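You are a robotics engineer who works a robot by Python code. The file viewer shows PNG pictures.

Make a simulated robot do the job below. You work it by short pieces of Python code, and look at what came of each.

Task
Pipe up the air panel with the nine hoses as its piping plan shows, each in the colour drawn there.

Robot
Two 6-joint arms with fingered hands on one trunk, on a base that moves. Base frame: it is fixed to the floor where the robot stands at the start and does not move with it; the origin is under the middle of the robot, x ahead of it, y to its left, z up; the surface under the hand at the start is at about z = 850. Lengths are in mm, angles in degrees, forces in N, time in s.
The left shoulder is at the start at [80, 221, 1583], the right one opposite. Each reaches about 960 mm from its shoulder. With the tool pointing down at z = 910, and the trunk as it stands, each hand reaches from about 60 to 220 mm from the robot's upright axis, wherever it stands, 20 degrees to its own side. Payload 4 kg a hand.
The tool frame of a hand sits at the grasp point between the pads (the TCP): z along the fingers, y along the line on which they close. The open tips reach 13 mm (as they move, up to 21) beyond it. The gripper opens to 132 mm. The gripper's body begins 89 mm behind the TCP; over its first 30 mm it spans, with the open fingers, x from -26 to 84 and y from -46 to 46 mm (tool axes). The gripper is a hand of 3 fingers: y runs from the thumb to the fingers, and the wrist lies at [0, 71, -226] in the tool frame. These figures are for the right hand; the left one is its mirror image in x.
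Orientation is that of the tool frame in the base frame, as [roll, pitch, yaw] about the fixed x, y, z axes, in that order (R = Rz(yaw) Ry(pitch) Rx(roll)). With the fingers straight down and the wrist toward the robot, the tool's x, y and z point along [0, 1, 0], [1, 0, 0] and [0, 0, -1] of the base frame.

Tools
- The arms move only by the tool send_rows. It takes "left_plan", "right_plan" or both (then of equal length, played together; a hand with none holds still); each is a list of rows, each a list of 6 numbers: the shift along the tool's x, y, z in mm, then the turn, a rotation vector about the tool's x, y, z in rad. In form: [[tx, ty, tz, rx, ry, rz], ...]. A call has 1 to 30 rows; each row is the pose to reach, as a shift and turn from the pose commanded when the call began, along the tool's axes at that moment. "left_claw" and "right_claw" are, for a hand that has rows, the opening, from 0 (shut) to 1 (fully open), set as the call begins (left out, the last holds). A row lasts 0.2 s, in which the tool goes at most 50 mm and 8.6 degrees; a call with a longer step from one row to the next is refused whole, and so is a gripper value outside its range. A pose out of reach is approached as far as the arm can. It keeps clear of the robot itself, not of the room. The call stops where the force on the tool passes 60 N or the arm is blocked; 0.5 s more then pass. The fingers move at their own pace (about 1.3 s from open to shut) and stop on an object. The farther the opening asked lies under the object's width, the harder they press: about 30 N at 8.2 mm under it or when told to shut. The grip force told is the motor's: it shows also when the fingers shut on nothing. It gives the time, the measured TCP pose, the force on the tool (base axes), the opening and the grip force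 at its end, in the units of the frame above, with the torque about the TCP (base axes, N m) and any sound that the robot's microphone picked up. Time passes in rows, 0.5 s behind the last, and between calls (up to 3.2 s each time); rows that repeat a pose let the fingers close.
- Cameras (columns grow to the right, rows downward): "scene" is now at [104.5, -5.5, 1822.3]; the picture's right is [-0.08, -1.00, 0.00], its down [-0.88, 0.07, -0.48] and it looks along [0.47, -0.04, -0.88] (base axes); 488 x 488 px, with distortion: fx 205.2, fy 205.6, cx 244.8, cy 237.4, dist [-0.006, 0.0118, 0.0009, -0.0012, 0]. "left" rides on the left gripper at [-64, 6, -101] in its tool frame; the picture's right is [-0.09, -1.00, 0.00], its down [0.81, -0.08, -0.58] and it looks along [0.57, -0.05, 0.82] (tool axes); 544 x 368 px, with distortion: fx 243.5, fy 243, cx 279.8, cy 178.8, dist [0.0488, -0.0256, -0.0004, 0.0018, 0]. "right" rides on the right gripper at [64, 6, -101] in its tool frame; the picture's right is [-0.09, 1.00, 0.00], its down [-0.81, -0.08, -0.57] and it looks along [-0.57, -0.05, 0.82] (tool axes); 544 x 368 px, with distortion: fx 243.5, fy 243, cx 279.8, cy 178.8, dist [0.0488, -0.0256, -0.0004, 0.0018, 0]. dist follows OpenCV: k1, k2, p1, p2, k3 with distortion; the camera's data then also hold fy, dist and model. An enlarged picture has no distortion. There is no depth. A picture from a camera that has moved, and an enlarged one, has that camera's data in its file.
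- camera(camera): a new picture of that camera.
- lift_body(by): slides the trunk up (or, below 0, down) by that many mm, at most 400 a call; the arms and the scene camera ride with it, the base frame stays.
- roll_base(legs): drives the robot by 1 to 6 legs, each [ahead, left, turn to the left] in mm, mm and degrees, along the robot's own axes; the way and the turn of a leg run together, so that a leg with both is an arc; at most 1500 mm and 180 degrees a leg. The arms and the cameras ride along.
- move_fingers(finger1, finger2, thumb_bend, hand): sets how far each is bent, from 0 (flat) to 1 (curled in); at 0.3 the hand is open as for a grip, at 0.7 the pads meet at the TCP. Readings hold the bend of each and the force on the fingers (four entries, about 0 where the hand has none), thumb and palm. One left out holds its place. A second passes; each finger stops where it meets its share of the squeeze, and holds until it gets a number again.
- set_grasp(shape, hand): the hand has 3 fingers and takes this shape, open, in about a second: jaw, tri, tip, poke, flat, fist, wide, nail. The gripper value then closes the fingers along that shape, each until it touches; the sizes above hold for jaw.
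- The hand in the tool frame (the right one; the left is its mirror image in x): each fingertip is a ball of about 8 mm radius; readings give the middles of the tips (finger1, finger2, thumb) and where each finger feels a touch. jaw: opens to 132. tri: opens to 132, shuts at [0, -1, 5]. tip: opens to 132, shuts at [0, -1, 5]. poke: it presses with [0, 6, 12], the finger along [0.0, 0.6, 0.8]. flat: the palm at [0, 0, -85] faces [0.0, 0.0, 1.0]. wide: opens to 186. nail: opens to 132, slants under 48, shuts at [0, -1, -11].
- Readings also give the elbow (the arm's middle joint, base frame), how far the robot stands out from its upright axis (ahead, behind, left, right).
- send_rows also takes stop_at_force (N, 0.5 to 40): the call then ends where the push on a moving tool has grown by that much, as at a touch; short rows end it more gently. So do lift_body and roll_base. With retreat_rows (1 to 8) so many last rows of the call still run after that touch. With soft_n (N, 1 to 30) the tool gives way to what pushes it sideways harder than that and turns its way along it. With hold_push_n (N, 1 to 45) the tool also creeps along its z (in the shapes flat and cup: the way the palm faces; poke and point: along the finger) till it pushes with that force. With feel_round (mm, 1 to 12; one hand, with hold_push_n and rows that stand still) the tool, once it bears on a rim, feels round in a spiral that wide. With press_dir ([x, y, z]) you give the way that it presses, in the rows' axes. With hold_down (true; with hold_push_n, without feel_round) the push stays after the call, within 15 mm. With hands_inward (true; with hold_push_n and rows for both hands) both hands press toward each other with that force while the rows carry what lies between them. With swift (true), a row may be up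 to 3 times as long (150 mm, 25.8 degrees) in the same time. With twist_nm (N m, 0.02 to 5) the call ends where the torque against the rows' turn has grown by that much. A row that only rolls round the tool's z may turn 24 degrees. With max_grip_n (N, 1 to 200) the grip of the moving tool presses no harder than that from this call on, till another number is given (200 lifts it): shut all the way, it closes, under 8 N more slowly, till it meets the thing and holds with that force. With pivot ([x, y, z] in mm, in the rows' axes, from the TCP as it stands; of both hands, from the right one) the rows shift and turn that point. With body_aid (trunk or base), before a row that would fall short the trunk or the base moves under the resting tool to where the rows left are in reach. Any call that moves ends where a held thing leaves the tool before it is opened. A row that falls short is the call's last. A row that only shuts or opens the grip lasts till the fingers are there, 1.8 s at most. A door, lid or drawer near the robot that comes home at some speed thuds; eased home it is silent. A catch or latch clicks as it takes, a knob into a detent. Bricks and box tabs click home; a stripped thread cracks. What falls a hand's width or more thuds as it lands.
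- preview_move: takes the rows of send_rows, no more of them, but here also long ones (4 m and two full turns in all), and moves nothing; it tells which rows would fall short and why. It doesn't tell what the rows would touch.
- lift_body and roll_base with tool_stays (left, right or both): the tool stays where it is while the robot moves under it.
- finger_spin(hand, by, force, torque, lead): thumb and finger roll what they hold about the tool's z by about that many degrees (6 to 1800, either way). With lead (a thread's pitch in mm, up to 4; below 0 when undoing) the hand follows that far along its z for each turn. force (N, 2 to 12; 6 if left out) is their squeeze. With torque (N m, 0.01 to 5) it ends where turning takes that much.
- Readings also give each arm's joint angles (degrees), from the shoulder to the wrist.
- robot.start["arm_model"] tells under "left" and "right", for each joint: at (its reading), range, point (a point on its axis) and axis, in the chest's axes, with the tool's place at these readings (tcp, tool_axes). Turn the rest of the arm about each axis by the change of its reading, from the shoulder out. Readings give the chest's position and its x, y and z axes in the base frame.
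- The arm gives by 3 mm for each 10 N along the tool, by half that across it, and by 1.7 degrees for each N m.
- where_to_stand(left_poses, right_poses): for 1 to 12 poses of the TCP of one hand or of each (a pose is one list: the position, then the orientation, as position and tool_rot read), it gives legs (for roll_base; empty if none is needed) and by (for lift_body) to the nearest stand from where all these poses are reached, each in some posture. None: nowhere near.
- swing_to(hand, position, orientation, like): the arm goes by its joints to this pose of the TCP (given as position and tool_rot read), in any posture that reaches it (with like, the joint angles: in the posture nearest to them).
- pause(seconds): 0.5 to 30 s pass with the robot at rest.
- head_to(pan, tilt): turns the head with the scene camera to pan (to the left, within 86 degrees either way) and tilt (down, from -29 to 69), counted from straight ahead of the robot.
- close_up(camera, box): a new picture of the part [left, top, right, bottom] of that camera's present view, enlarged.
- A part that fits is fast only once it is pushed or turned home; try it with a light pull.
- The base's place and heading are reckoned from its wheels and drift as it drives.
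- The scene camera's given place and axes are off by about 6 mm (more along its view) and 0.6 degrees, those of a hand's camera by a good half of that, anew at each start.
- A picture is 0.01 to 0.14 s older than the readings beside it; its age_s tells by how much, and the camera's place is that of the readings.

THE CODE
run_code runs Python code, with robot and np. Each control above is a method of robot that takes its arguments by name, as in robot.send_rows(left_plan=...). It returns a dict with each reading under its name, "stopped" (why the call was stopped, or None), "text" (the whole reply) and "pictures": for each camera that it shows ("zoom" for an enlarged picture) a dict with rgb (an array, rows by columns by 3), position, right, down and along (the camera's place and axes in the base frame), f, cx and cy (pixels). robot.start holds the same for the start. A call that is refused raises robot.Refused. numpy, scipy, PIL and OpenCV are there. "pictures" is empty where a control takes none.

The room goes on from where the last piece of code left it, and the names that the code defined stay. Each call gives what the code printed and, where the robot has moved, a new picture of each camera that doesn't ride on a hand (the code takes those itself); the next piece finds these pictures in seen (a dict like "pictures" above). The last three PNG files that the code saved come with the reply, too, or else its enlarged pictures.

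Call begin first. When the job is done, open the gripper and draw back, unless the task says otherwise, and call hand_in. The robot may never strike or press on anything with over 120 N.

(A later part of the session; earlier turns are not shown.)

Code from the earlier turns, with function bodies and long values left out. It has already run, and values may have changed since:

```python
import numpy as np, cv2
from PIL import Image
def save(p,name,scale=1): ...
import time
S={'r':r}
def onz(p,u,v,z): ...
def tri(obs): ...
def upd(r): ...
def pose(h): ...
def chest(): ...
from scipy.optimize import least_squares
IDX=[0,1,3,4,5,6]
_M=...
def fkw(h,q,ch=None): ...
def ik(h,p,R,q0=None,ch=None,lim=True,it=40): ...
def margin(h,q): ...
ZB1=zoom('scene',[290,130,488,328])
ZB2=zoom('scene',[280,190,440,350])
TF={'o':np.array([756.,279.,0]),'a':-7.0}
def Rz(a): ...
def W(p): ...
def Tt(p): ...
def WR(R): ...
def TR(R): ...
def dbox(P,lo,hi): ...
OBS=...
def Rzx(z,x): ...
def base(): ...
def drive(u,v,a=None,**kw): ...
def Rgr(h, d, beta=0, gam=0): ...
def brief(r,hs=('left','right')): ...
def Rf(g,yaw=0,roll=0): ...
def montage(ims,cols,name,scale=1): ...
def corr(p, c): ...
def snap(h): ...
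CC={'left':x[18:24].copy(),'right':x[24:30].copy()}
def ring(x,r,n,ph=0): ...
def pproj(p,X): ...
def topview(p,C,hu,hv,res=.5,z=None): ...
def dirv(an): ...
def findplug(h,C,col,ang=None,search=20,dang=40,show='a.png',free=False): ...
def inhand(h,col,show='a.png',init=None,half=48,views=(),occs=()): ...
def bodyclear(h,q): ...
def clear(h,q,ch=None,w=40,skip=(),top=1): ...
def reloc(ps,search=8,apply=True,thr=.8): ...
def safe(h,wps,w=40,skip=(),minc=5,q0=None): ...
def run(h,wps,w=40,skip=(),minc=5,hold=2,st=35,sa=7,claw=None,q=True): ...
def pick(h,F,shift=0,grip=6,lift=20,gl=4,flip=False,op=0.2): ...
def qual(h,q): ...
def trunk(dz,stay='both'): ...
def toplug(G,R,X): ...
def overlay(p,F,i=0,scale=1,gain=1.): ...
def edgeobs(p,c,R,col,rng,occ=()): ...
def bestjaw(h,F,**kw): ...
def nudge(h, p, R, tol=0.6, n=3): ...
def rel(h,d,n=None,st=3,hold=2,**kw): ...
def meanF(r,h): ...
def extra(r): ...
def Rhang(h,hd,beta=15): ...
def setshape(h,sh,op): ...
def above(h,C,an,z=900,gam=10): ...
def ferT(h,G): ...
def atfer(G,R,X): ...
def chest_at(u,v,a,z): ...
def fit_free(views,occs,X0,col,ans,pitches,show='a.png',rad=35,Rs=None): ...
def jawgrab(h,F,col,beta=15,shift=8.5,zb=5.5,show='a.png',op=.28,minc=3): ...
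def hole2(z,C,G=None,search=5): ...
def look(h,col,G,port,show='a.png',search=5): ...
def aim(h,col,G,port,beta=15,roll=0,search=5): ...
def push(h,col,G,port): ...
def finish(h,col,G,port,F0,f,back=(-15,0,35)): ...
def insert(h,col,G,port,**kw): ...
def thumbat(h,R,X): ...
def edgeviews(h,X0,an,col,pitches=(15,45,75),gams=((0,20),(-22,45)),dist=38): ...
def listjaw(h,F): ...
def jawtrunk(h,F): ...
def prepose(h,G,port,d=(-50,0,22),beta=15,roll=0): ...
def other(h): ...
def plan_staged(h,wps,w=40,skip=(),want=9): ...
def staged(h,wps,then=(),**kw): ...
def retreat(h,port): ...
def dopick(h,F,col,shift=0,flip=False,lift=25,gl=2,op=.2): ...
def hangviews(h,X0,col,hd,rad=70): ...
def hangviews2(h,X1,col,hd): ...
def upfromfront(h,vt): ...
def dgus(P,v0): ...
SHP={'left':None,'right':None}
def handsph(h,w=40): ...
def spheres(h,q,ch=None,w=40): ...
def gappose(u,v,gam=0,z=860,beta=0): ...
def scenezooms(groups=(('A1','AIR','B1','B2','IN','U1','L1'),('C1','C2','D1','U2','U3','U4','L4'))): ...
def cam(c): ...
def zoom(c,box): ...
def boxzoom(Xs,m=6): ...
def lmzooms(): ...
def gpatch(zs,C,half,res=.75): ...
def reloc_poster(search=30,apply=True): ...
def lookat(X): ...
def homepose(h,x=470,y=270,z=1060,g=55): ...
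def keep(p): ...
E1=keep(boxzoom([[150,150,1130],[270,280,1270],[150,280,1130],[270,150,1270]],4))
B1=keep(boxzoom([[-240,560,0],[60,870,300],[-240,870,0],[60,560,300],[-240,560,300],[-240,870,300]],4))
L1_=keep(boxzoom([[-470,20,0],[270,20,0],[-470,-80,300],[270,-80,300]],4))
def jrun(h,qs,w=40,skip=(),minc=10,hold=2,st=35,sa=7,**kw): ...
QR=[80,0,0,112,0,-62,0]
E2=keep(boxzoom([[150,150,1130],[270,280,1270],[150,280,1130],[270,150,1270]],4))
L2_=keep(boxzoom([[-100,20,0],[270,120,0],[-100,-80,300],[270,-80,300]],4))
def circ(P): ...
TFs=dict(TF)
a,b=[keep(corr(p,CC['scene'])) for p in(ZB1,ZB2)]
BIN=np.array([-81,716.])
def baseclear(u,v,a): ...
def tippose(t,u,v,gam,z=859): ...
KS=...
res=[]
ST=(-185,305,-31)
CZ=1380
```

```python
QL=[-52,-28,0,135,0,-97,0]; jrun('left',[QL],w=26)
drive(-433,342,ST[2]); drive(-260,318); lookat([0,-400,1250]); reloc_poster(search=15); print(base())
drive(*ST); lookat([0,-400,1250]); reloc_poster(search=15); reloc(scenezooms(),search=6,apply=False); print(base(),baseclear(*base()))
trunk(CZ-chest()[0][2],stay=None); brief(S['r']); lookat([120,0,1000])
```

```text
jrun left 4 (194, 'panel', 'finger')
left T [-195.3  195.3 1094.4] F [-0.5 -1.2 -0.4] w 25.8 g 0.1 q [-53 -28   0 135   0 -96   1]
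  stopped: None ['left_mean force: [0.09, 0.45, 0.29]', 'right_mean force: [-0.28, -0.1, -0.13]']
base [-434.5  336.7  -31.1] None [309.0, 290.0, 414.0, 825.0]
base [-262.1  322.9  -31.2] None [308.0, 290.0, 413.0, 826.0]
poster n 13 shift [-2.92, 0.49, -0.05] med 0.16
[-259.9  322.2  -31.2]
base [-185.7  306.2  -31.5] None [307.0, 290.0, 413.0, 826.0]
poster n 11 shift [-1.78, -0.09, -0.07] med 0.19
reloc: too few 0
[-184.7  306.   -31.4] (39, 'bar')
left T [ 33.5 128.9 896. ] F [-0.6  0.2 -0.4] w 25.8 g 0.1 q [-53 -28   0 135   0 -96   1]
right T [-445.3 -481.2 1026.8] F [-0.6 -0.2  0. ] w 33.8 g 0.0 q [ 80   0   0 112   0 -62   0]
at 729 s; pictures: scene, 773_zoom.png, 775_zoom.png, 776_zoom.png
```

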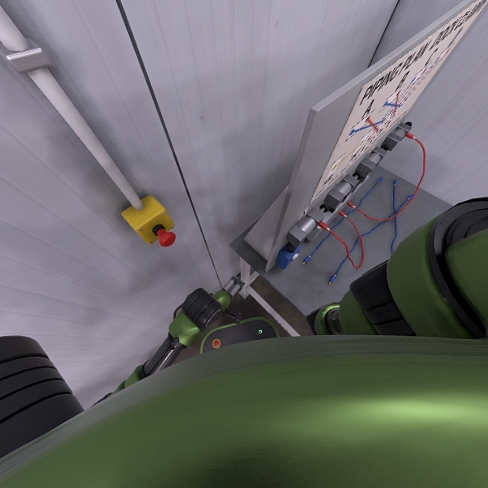

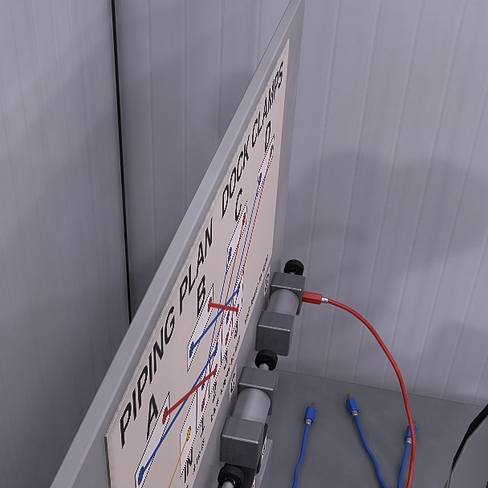

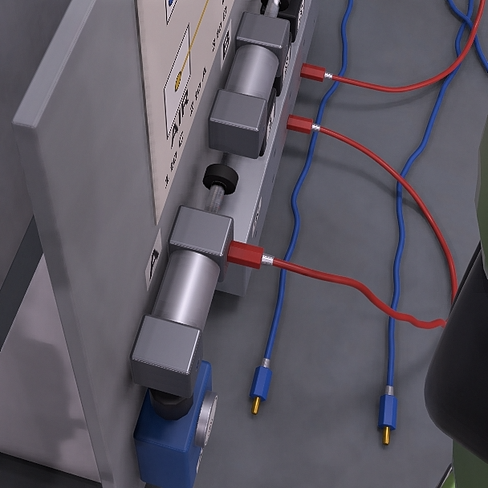

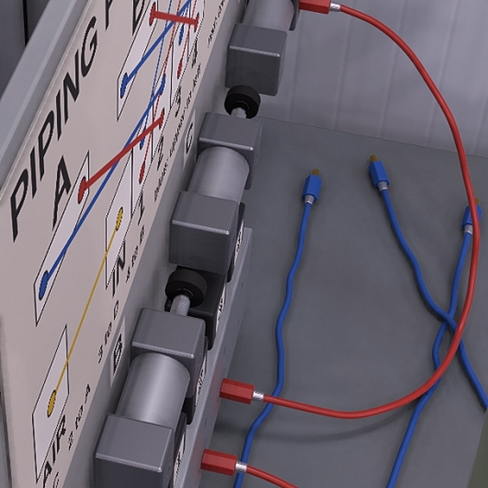

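```python
def modelview(name='a.png',h='left',box=(90,90,340,340),w=28):
    z=zoom('scene',box); im=cv2.resize(np.asarray(z['rgb']),None,fx=2,fy=2,interpolation=cv2.INTER_CUBIC)
    for L in([[170,-42,850],[12,-42,1350]],[[0,0,850],[0,0,1476],[12,0,1476],[12,0,850]],[[-200,16,850],[191,16,850],[191,-100,850]],(np.array([161,213,1199])+ring(0,20,16)).tolist(),[[265,80,700],[265,80,1400]]):
        cv2.polylines(im,[np.round(pproj(z,W(L))*2).astype(np.int32)],False,(255,255,0),1,cv2.LINE_AA)
    C,r,nm=spheres(h,np.array(S['r'][h+'_joint angles'],float),w=w); C=C+pose(h)[0]-fkw(h,S['r'][h+'_joint angles'])[0]
    for c,rr,n in zip(C,r,nm):
        d=(c-z['position'])@z['along']
        if d>100 and n not in('finger',): cv2.circle(im,tuple(np.round(pproj(z,c)[0]*2).astype(int)),int(rr*z['f']/d*2),(0,255,255),1,cv2.LINE_AA)
    Image.fromarray(im).save(name)
GAPOBS=('table','panel','gusL','wall','estop','conduit','air','cyl')
def dists(h,q,w,ch=None):
    C,r,nm=spheres(h,q,ch,w); P=Tt(C); D=np.array([OBS[k](P)-r for k in GAPOBS]); D[4]-=12; D[0]+=20
    return D
def optpath(h,qs,w=28,N=22,want=32,ch=None,extra=None,it=40):
    qs=np.array(qs,float)[:,IDX]; L=np.r_[0,np.cumsum(np.linalg.norm(np.diff(qs,axis=0),axis=1))]; t=np.linspace(0,L[-1],N); Q0=np.stack([np.interp(t,L,qs[:,j]) for j in range(6)],1)
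    rng=_M[h]['rng'][IDX]; wt=np.array([2,2,1.5,.8,1,.6])
    def full(x): q=np.zeros(7); q[IDX]=x; return q
    def one(x):
        q=full(x); D=dists(h,q,w,ch); hin=np.maximum(want-D,0)
        return np.r_[np.sqrt((hin**2).sum(1)+1e-6),np.maximum(6-np.minimum(x-rng[:,0],rng[:,1]-x),0)*6,max(0,15-abs(x[4]))*3,max(0,25-x[2])*3,max(0,8-bodyclear(h,q))*3,extra(q) if extra else []]
    m=len(one(Q0[0])); Dm=np.diff(np.eye(N),axis=0); Js=np.kron(Dm[:,1:-1],np.diag(wt))*.9
    def res(x):
        Q=np.vstack([Q0[0],x.reshape(-1,6),Q0[-1]]); return np.r_[np.concatenate([one(q) for q in Q[1:-1]]),(np.diff(Q,axis=0)*wt).ravel()*.9]
    def jac(x):
        X=x.reshape(-1,6); J=np.zeros(((N-2)*m,len(x)))
        for i,q in enumerate(X):
            f=one(q)
            for j in range(6): d=q.copy(); d[j]+=.05; J[i*m:(i+1)*m,i*6+j]=(one(d)-f)/.05
        return np.vstack([J,Js])
    s=least_squares(res,Q0[1:-1].ravel(),jac,max_nfev=it); Q=np.vstack([Q0[0],s.x.reshape(-1,6),Q0[-1]]); Q=np.array([full(x) for x in Q])
    cl=[clear(h,a+(b-a)*f,ch,w,skip=('table',)) for a,b in zip(Q,Q[1:]) for f in(0,.5)]; print('path',min(cl),'estop',min(int(dists(h,q,w,ch)[4].min()+12) for q in Q),'margin %.0f'%min(margin(h,q) for q in Q),[c[0] for c in cl[::2]])
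    return Q
modelview()
pg,Rg=gappose(108,-151,z=905); qg,e=ik('left',pg,Rg,[-42,38,0,57,46,-106,81]); print(qg,e,clear('left',qg,w=28,top=4))
pm,Rm=W([165,-190,1130]),WR(Rzx([0.05,-1,-.25],[0,0,-1])); qm,e=ik('left',pm,Rm,[-42,10,0,90,60,-50,20]); print(qm,e,clear('left',qm,w=28,top=4))
t0=time.time(); QIN=optpath('left',[S['r']['left_joint angles'],qm,qg]); print(time.time()-t0); print(np.round([np.r_[Tt(fkw('left',q)[0]),q[IDX]] for q in QIN]).astype(int))
```

```text
[ -41.7   44.3    0.    48.2   39.3 -102.9   78.5] 0.08261468013037704 [(21, 'panel', 'finger'), (25, 'gusL', 'fore'), (27, 'estop', 'elbow'), (33, 'wall', 'wrist'), (903, 'body', 'elbow')]
[-30.   20.4   0.   99.9  68.5 -76.   44.4] 0.05968122402503989 [(-9, 'wall', 'wrist'), (24, 'estop', 'fore'), (47, 'gusL', 'palm'), (75, 'panel', 'finger'), (693, 'body', 'elbow')]
path (26, 'gusL', 'cam') estop 27 margin 12 [107, 80, 68, 65, 46, 34, 32, 31, 31, 30, 32, 32, 31, 32, 34, 36, 37, 37, 34, 32, 30]
4.435919523239136
[[  31  132  895  -53  -28  134    0  -96    1]
 [  51   99  921  -52  -24  134   -1  -96    6]
 [  73   69  950  -50  -20  134   -1  -96   10]
 [  95   42  980  -49  -15  134   -2  -96   15]
 [ 117   19 1013  -48  -11  134   -2  -96   19]
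 [ 140    0 1047  -47   -6  134   -3  -96   24]
 [ 163  -15 1083  -46   -2  134   -4  -95   29]
 [ 183  -29 1120  -45    2  134   -4  -95   33]
 [ 209  -44 1156  -43    7  133   -4  -94   39]
 [ 208  -75 1174  -42   12  129    1  -93   40]
 [ 204 -106 1166  -42   16  124    5  -93   41]
 [ 201 -135 1159  -42   19  119    8  -93   41]
 [ 199 -160 1143  -41   23  113   12  -94   43]
 [ 196 -178 1110  -41   25  106   16  -94   46]
 [ 191 -188 1071  -41   27   99   19  -95   50]
 [ 184 -193 1033  -41   29   92   22  -96   54]
 [ 176 -193  998  -41   31   85   25  -98   58]
 [ 166 -188  966  -41   33   78   27  -99   62]
 [ 155 -180  937  -41   35   71   30 -100   66]
 [ 142 -168  912  -41   37   64   33 -101   70]
 [ 126 -152  891  -41   39   57   36 -102   74]
 [ 108 -151  894  -42   44   48   39 -103   79]]
at 729 s; pictures: a.png
```

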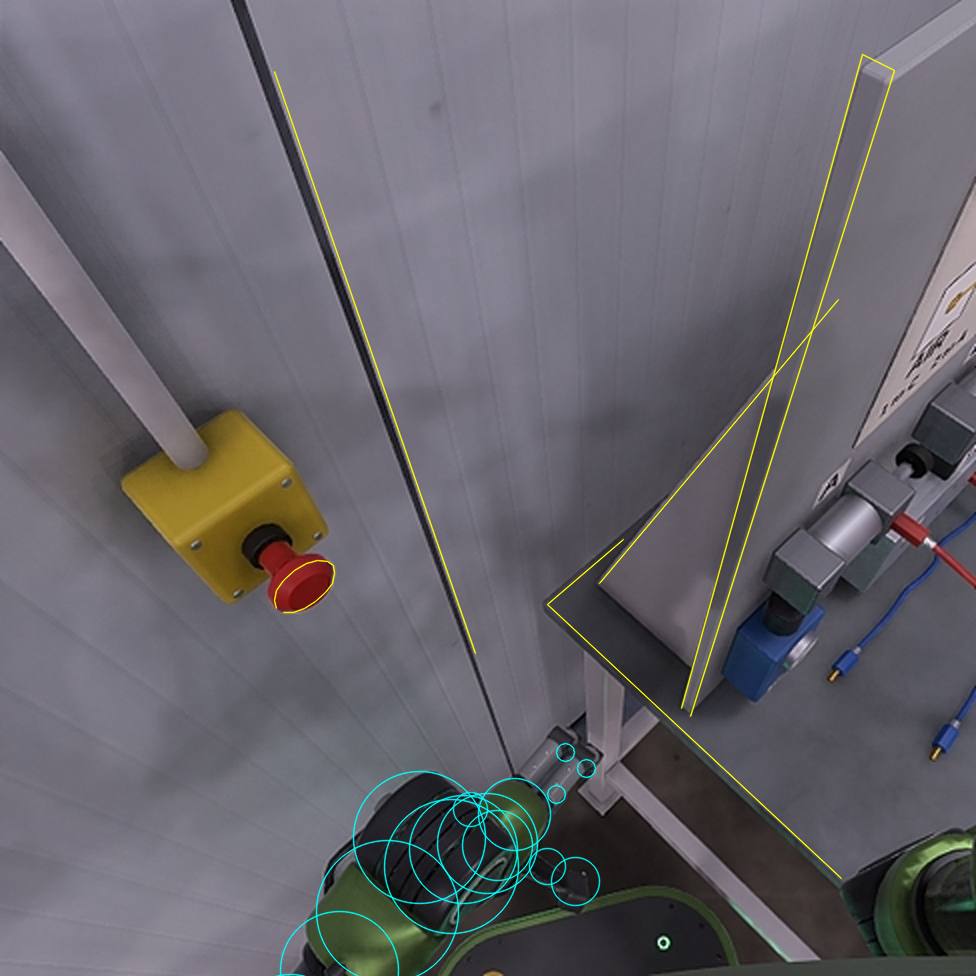

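```python
jrun('left',QIN[1:13],w=28,stop_at_force=6,keepoff=False,minc=15)
modelview(); save(snap('left'),'b.png',1.5)
```

```text
jrun left 21 (26, 'gusL', 'cam')
left T [ 201.2 -160.5 1142.4] F [ 0.4  0.8 -1. ] w 25.8 g 0.1 q [-42  22   0 114  12 -94  43]
  stopped: None ['left_mean force: [-0.07, 0.08, -0.43]', 'right_mean force: [0.0, -0.17, -0.19]']
at 749 s; pictures: scene, a.png, b.png
```

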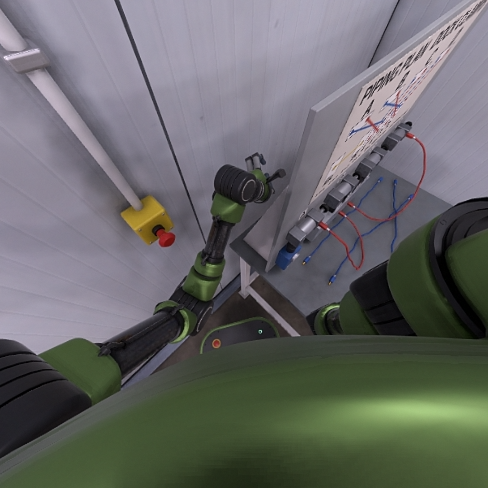

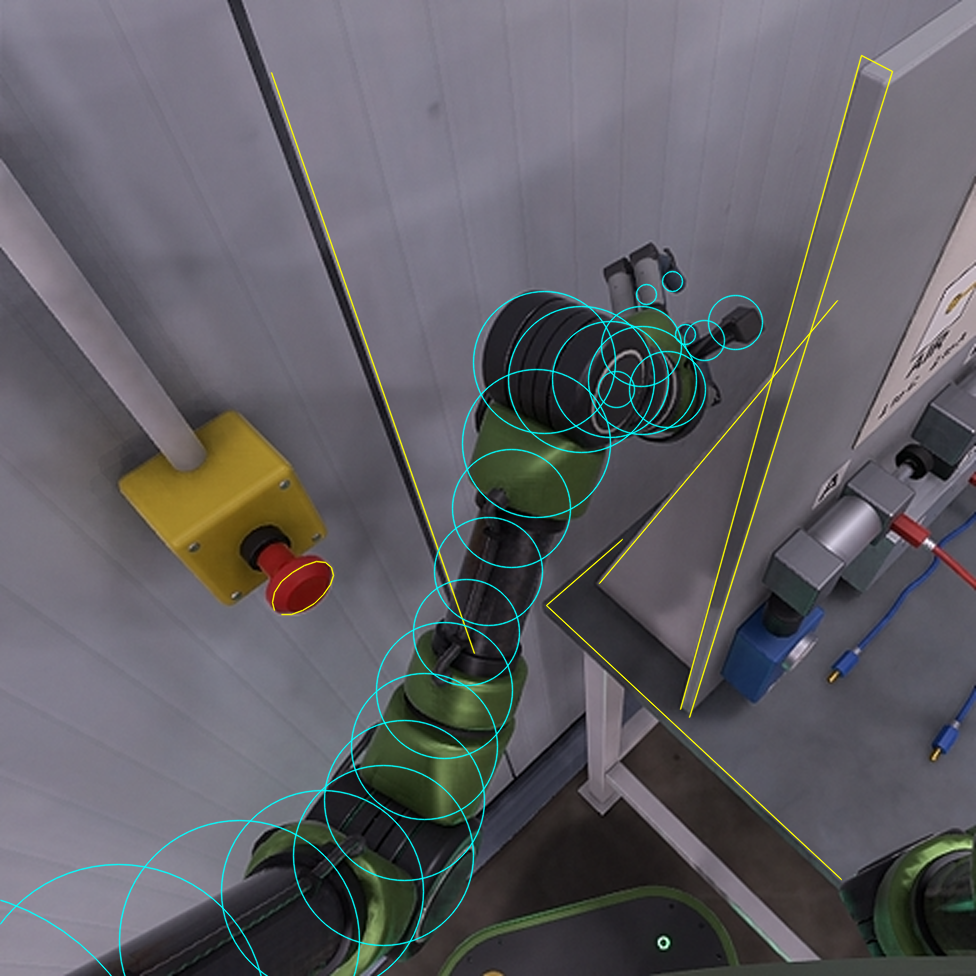

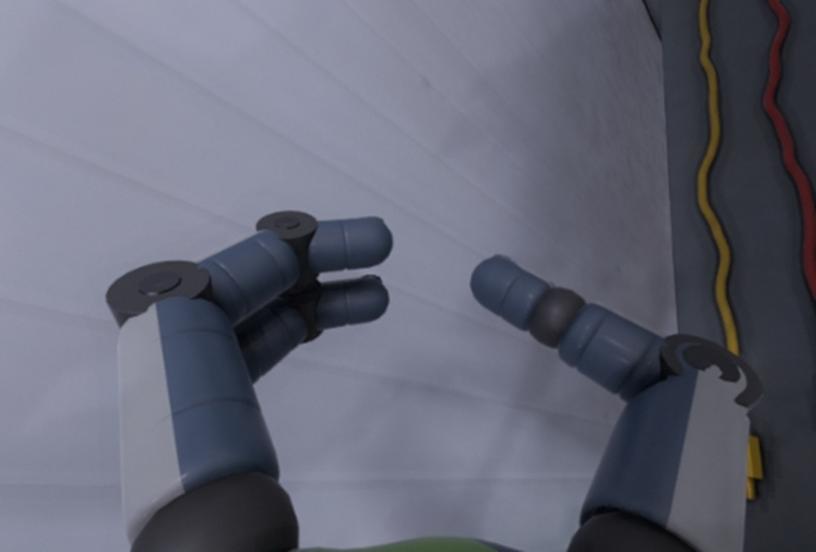

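```python
jrun('left',QIN[13:],w=28,stop_at_force=6,keepoff=False,minc=15,hold=3)
F=findplug('left',[106,-151],'red',90,show=None); p=snap('left')
T=topview(p,[120,-150],130,150,.5); montage([cv2.resize(np.clip(p['rgb']*1.6,0,255).astype(np.uint8),(770,521)),cv2.resize(np.clip(T*1.6,0,255).astype(np.uint8),(770,521))],2,'a.png'); Image.fromarray(overlay(F['z'],F,gain=1.6)).save('b.png')
```

```text
jrun left 18 (22, 'panel', 'finger')
left T [ 106.7 -150.3  893.6] F [ 1.  -0.1 -0.1] w 25.8 g 0.1 q [ -42   43    0   51   39 -104   80]
  stopped: None ['left_mean force: [0.12, -0.07, 0.04]', 'right_mean force: [-0.35, 0.37, 0.25]']
plug red coarse 0.79 [ 108.4 -151.2  858.2] rpy [ 1.8  1.6 90.2] n 104 31 med 0.11
at 762 s; pictures: scene, a.png, b.png
```

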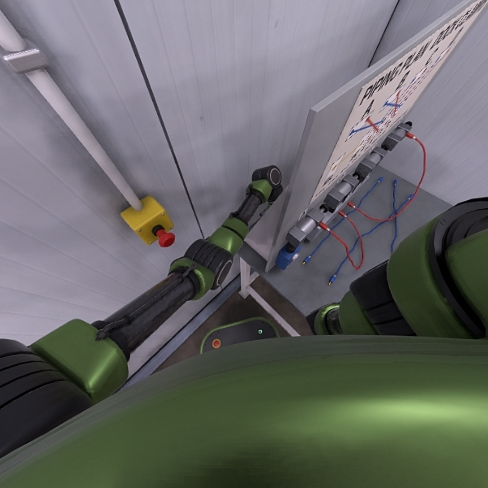

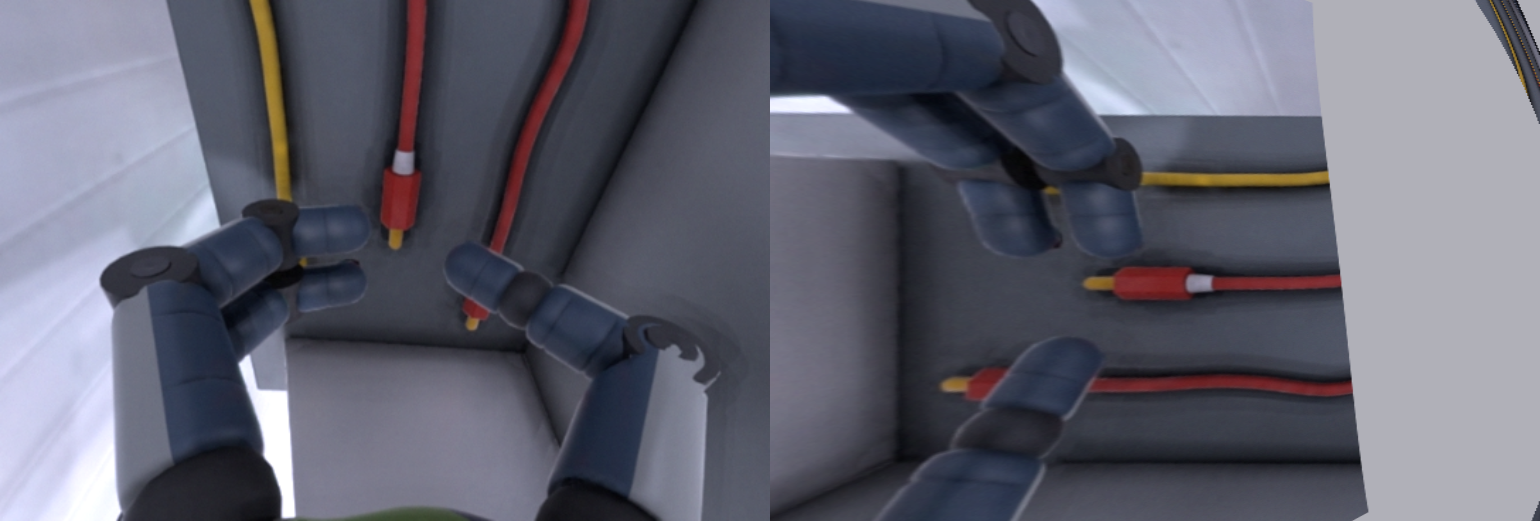

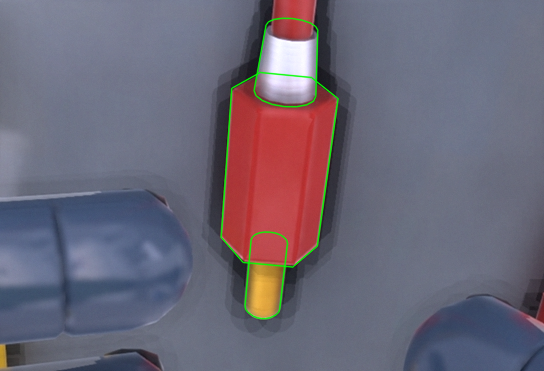

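```python
r=pick('left',F,shift=0,grip=6,lift=30,gl=1,op=.18)
G=inhand('left','red',init=(np.array([0,0,-4.]),Rzx([0,0,-1],[1,0,0])),show='b.png'); brief(S['r'],('left',))
def jpose(q,ch=None): 
    p_,R_,P=fkw('left',q,ch); return Tt(p_),TR(R_)
for i in(11,13,15,18): print(jpose(QIN[i]))
c,C=chest(); chU=(np.r_[c[:2],1582],C)
print([clear('left',QIN[12],(np.r_[c[:2],z],C),w=14,top=2) for z in(1380,1430,1480,1530,1582)])
for hd,g in((-65,90),(-65,105),(-65,120),(-75,105)):
    q,e=ik('left',W([188,-75,1565]),Rf(g,hd),QIN[12],chU,lim=False); print(hd,g,q,round(e,1),clear('left',q,chU,w=14,top=2))
```

```text
down: tips z [860.  860.1 860.9] mid err [ 0.9 -0.2]
shut w 11.9 g 4.6 [2.5, 2.5, 0.0, 0.1, 5.2, 0.0]
lift w 7.8 g 6.0 [2.2, 2.3, 0.0, 0.0, 4.4, 0.0] [[-11.9, 11.6, -10.9], [11.8, 12.2, -11.1], [-0.7, -13.5, -12.2]]
inhand c [-1.7 -1.1 -3.4] beta -0.7 yaw 0.4 roll 1 n 58 27 med 0.04 sd [0.4 0.2 0.5 2.  0.6 0.3]
left T [ 110.5 -148.8  877.3] F [0.3 0.1 0. ] w 7.8 g 6.0 q [ -42   42    0   50   38 -102   79]
  stopped: None ['left_mean force: [-0.33, 0.0, -0.14]', 'left_touch: [[-11.2, 7.3, -3.0], [9.0, 6.8, -3.8], [0.4, -5.8, -9.8]]', 'right_mean force: [0.49, 0.18, 0.11]']
(array([ 202.6, -137.9, 1159.4]), array([[ 0.6,  0.6,  0.6],
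       [ 0.6,  0.2, -0.8],
       [-0.5,  0.8, -0.2]]))
(array([ 196.8, -180.7, 1110.1]), array([[ 0.5,  0.7,  0.5],
       [ 0.6,  0.1, -0.8],
       [-0.6,  0.7, -0.4]]))
(array([ 185.7, -195.2, 1033.2]), array([[ 0.4,  0.8,  0.4],
       [ 0.8, -0. , -0.6],
       [-0.5,  0.5, -0.7]]))
(array([ 155.9, -182.4,  937. ]), array([[ 0.1,  1. ,  0.2],
       [ 0.9, -0.1, -0.4],
       [-0.3,  0.3, -0.9]]))
[[(32, 'gusL', 'palm'), (35, 'wall', 'finger'), (658, 'body', 'elbow')], [(35, 'wall', 'finger'), (37, 'estop', 'fore'), (658, 'body', 'elbow')], [(35, 'wall', 'finger'), (37, 'estop', 'fore'), (658, 'body', 'elbow')], [(35, 'wall', 'finger'), (47, 'estop', 'fore'), (658, 'body', 'elbow')], [(35, 'wall', 'finger'), (61, 'estop', 'elbow'), (658, 'body', 'elbow')]]
-65 90 [ -41.7   36.1    0.   136.    -7.2 -122.2    1.5] 0.0 [(59, 'estop', 'elbow'), (62, 'wall', 'finger'), (819, 'body', 'elbow')]
-65 105 [-42.   24.7   0.  138.6  -7.6 -98.6   2.5] 0.0 [(57, 'estop', 'elbow'), (64, 'wall', 'tip'), (683, 'body', 'elbow')]
-65 120 [-41.9  15.2   0.  136.4  -8.5 -71.9   4.2] 0.0 [(65, 'wall', 'tip'), (67, 'panel', 'cam'), (561, 'body', 'elbow')]
-75 105 [-34.8  24.7   0.  138.6   8.2 -98.5  -2.4] 0.0 [(40, 'estop', 'elbow'), (60, 'wall', 'cam'), (728, 'body', 'elbow')]
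at 771 s; pictures: scene, b.png
```

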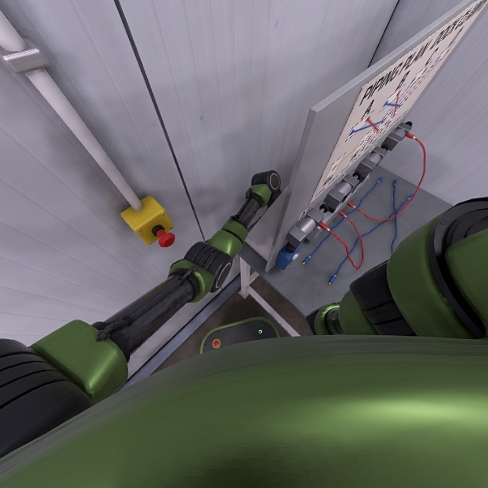

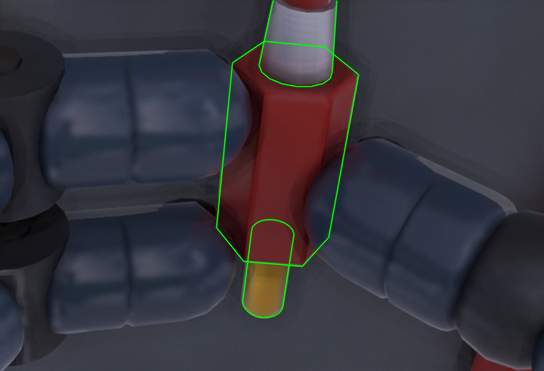

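```python
import inspect
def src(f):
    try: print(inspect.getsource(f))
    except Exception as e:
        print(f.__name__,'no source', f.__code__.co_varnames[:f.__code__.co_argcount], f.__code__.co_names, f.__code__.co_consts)
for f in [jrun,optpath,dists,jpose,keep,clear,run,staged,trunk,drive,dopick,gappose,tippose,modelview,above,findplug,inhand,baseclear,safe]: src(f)
print(np.round(QIN,0))
```

```text
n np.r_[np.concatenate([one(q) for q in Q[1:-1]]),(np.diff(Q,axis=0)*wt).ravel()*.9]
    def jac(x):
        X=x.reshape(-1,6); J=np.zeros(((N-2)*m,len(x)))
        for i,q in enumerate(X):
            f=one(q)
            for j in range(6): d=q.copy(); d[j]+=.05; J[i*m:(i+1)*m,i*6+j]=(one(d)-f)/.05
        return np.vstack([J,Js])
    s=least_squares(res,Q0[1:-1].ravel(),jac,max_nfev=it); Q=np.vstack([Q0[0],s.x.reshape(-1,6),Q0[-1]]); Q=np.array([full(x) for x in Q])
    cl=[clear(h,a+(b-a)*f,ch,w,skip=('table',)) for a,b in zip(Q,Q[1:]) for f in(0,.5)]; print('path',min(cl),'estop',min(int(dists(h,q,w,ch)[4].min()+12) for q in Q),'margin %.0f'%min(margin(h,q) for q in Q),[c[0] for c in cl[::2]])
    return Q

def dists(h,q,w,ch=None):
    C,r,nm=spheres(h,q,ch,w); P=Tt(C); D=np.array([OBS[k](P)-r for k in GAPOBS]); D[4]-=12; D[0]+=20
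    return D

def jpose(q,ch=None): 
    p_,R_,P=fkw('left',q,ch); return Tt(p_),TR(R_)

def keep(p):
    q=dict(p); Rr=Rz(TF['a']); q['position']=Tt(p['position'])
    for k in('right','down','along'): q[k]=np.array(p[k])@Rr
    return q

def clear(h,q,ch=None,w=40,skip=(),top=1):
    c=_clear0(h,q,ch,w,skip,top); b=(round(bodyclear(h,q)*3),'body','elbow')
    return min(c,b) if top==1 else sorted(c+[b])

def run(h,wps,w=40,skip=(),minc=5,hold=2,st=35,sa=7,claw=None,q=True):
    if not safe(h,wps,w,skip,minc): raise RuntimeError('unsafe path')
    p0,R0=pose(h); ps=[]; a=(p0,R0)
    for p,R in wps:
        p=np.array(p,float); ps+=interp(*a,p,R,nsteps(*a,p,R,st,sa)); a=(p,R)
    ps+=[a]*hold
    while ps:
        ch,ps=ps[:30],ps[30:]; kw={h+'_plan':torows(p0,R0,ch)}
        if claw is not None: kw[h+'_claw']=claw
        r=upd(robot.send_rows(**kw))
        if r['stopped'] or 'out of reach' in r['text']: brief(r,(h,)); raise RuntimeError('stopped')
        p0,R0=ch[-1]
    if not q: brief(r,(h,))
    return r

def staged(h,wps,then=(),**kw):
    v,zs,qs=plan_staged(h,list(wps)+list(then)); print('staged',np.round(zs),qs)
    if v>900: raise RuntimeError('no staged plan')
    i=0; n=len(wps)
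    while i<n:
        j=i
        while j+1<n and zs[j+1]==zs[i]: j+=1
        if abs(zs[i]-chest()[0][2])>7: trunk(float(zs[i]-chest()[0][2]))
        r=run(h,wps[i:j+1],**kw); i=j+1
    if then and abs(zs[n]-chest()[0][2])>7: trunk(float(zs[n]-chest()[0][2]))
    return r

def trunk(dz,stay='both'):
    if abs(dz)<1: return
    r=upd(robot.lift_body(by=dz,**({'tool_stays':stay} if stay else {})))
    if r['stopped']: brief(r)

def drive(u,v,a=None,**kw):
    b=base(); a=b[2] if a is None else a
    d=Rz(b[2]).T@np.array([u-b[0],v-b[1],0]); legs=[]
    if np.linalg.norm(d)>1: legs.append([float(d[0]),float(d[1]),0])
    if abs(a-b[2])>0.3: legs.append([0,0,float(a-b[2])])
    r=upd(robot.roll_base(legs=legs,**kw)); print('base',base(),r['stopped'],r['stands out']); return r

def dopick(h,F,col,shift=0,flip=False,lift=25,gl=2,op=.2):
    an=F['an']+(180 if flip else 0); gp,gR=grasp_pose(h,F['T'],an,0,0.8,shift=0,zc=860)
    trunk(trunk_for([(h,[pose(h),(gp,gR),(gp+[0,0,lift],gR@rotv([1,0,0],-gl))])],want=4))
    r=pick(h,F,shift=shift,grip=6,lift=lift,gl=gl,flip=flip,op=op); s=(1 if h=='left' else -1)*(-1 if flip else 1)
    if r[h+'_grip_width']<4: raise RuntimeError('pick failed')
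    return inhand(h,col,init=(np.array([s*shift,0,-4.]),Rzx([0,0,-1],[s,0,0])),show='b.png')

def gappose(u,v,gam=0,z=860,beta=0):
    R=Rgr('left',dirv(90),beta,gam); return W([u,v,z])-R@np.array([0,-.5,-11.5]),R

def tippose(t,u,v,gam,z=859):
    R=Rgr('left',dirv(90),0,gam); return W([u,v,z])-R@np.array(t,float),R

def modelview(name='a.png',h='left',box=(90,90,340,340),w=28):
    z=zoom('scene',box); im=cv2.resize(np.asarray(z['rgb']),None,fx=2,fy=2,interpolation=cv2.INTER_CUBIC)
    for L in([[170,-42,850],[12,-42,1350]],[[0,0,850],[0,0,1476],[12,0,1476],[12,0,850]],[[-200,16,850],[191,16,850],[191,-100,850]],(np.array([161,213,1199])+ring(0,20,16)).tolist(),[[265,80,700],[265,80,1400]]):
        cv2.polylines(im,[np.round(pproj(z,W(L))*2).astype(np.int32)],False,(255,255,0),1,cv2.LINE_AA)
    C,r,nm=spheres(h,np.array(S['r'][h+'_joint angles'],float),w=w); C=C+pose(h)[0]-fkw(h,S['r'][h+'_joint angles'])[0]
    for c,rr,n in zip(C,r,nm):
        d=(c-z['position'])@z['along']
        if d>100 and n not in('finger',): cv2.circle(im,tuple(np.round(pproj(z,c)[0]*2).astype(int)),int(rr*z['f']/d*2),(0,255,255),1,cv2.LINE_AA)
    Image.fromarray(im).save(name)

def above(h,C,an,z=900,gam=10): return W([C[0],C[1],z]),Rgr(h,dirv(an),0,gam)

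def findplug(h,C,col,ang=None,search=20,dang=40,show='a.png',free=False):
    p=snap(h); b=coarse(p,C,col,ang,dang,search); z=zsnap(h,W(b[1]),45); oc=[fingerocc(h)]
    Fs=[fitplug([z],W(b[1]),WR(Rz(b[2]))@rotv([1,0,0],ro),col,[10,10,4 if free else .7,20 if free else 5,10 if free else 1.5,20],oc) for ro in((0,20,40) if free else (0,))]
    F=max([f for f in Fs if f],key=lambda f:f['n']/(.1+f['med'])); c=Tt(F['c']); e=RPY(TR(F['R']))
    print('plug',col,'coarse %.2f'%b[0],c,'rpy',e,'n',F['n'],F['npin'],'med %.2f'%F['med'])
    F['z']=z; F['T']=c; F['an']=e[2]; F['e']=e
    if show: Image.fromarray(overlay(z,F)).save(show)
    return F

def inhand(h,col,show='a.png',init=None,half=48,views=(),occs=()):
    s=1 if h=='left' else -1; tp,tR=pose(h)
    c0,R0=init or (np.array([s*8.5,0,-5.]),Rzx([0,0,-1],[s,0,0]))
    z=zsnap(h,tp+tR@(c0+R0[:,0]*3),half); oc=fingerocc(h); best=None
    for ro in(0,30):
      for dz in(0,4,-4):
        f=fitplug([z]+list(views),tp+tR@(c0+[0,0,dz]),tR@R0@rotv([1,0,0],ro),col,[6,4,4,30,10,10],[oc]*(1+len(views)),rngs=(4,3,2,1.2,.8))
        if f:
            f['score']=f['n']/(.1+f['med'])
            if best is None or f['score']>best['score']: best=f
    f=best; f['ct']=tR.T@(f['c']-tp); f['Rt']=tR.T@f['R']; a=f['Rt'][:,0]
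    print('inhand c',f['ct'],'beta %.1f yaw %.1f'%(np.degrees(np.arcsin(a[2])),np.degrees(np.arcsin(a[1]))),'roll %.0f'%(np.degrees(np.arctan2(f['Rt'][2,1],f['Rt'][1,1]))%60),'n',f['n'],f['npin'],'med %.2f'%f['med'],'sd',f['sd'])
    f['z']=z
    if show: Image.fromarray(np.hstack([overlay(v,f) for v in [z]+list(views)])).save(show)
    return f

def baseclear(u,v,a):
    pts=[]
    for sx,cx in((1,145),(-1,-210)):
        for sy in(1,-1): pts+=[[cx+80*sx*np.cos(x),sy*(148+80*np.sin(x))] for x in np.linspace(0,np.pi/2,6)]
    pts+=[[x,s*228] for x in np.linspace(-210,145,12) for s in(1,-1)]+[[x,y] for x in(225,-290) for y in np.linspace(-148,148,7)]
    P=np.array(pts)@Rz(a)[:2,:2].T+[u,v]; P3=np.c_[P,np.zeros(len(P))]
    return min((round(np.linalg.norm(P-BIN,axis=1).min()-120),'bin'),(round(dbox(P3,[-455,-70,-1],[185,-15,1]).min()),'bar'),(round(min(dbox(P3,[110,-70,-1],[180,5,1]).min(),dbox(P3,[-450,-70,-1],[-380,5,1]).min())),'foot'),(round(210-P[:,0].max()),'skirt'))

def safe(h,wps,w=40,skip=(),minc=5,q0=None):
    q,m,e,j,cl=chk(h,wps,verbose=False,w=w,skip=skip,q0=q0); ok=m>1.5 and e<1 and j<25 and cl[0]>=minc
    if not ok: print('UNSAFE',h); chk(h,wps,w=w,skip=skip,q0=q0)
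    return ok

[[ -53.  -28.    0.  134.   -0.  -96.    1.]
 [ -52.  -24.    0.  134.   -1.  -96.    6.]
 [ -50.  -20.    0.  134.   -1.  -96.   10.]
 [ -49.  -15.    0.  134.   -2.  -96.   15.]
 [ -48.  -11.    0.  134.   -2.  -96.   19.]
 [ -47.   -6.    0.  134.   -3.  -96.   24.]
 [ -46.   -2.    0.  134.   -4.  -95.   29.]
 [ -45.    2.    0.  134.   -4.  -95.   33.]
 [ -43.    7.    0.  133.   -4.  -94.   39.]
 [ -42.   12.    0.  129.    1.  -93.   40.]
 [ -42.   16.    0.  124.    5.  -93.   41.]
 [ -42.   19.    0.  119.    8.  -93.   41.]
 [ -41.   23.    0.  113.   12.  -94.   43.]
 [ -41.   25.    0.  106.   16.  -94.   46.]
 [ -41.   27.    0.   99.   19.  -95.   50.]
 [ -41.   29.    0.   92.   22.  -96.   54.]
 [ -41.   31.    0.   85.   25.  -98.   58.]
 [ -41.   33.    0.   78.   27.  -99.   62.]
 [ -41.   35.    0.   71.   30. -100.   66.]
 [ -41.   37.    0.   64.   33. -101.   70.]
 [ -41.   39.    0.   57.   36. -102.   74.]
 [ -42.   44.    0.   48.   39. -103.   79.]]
at 771 s; pictures: none, as the robot has not moved
```

```python
brief(S['r'])
print(jpose(QIN[20])[0],jpose(QIN[19])[0],jpose(QIN[18])[0],jpose(QIN[16])[0])
r=jrun('left',QIN[20:15:-1],w=14,keepoff=False,stop_at_force=6,minc=12,skip=('table',))
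print(r['left_grip_width'])
save(snap('left'),'b.png',1.5); modelview('a.png',w=14)
```

```text
left T [ 110.5 -148.8  877.3] F [0.3 0.1 0. ] w 7.8 g 6.0 q [ -42   42    0   50   38 -102   79]
right T [-445.7 -481.1 1025.6] F [0.1 0.  1. ] w 33.8 g 0.1 q [ 80   0   0 112   0 -62   0]
  stopped: None ['left_mean force: [-0.33, 0.0, -0.14]', 'left_touch: [[-11.2, 7.3, -3.0], [9.0, 6.8, -3.8], [0.4, -5.8, -9.8]]', 'right_mean force: [0.49, 0.18, 0.11]']
[ 127.5 -154.5  890.7] [ 143.  -170.4  912.4] [ 155.9 -182.4  937. ] [ 177.4 -195.2  997.9]
jrun left 10 (24, 'gusL', 'fore')
left T [ 178.  -195.1  998.2] F [-0.3 -0.1 -0.4] w 7.5 g 6.1 q [-42  31   0  86  24 -98  59]
  stopped: None ['left_mean force: [-0.2, -0.05, -0.04]', 'left_touch: [[-10.2, 7.0, -3.5], [9.2, 6.0, -4.6], [0.5, -6.8, -8.5]]', 'right_mean force: [-0.3, 0.12, -0.42]']
7.5
at 778 s; pictures: scene, b.png, a.png
```

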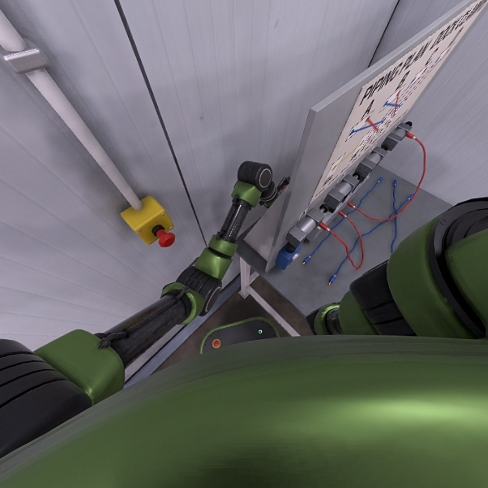

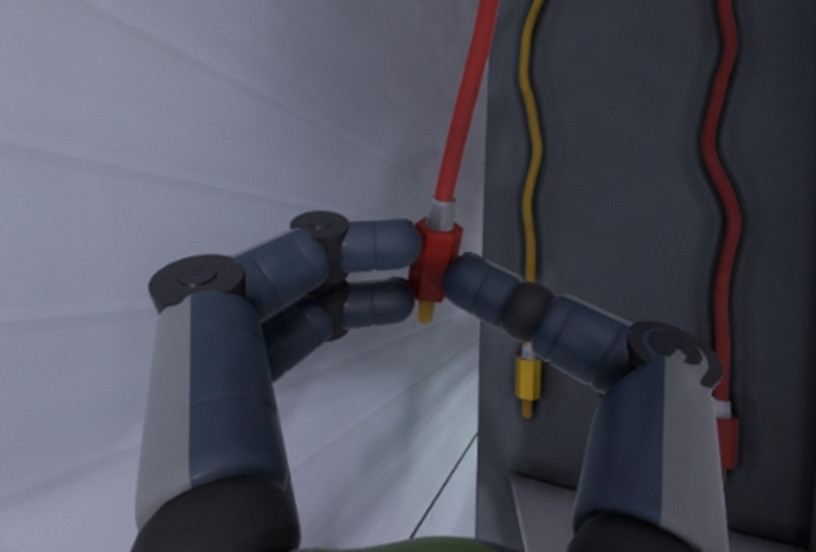

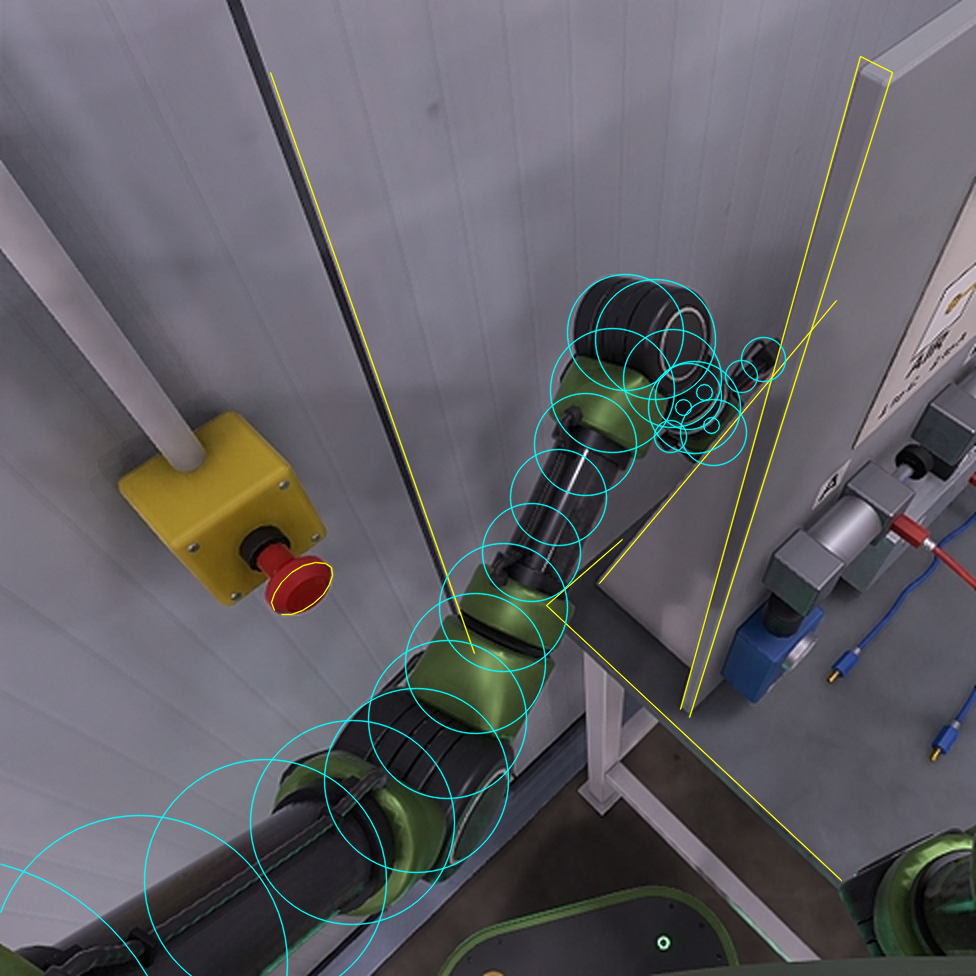

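```python
import time; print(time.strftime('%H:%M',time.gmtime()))
r=jrun('left',QIN[15:11:-1],w=14,keepoff=False,stop_at_force=6,minc=12,skip=('table',))
q=np.array(S['r']['left_joint angles'],float); c,C=chest()
for cz in (1420,1480,1540,1582):
    ch=(np.r_[c[:2],cz],C); print(cz,clear('left',q,ch,14,top=3),clear('right',np.array(S['r']['right_joint angles'],float),ch,28))
save(snap('left'),'b.png',1.5)
```

```text
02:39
jrun left 8 (32, 'gusL', 'palm')
left T [ 189.7 -191.  1066.9] F [ 1.  -0.2 -0.4] w 0.0 g 5.9 q [-42  27   0  99  19 -96  51]
  stopped: stopped in row 5 (left hand): the held thing left the tool; the commanded pose is now the measured one ['heard: thud', 'stopped in row 5 (left hand): the held thing left the tool; the commanded pose is now the measured one']
Traceback (most recent call last):
  File "code126", line 2, in <module>
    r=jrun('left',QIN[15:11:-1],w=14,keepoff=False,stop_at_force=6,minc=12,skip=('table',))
  File "code112", line 15, in jrun
    if r['stopped'] or 'out of reach' in r['text']: brief(r,(h,)); raise RuntimeError('stopped')
                                                                   ^^^^^^^^^^^^^^^^^^^^^^^^^^^^^
RuntimeError: stopped
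at 781 s; pictures: scene
```

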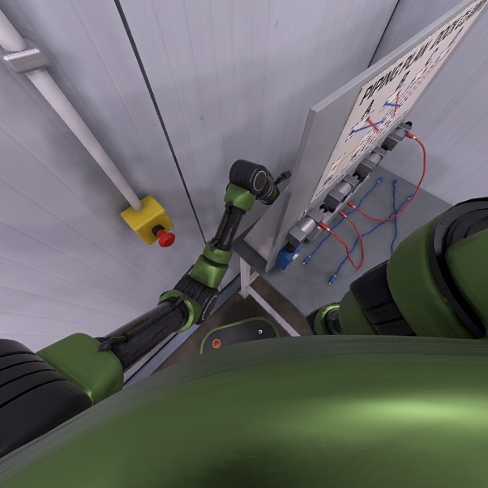

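```python
upd(robot.pause(seconds=1)); p=snap('left'); save(p,'b.png',2)
im=np.clip(np.asarray(p['rgb']).astype(float)*1.8,0,255).astype(np.uint8); Image.fromarray(cv2.resize(im,None,fx=2,fy=2,interpolation=cv2.INTER_CUBIC)).save('b.png')
z=zoom('scene',(180,200,330,350)); Image.fromarray(np.clip(cv2.resize(np.asarray(z['rgb']),None,fx=2,fy=2).astype(float)*1.6,0,255).astype(np.uint8)).save('a.png')
```

```text
at 783 s; pictures: scene, b.png, a.png
```

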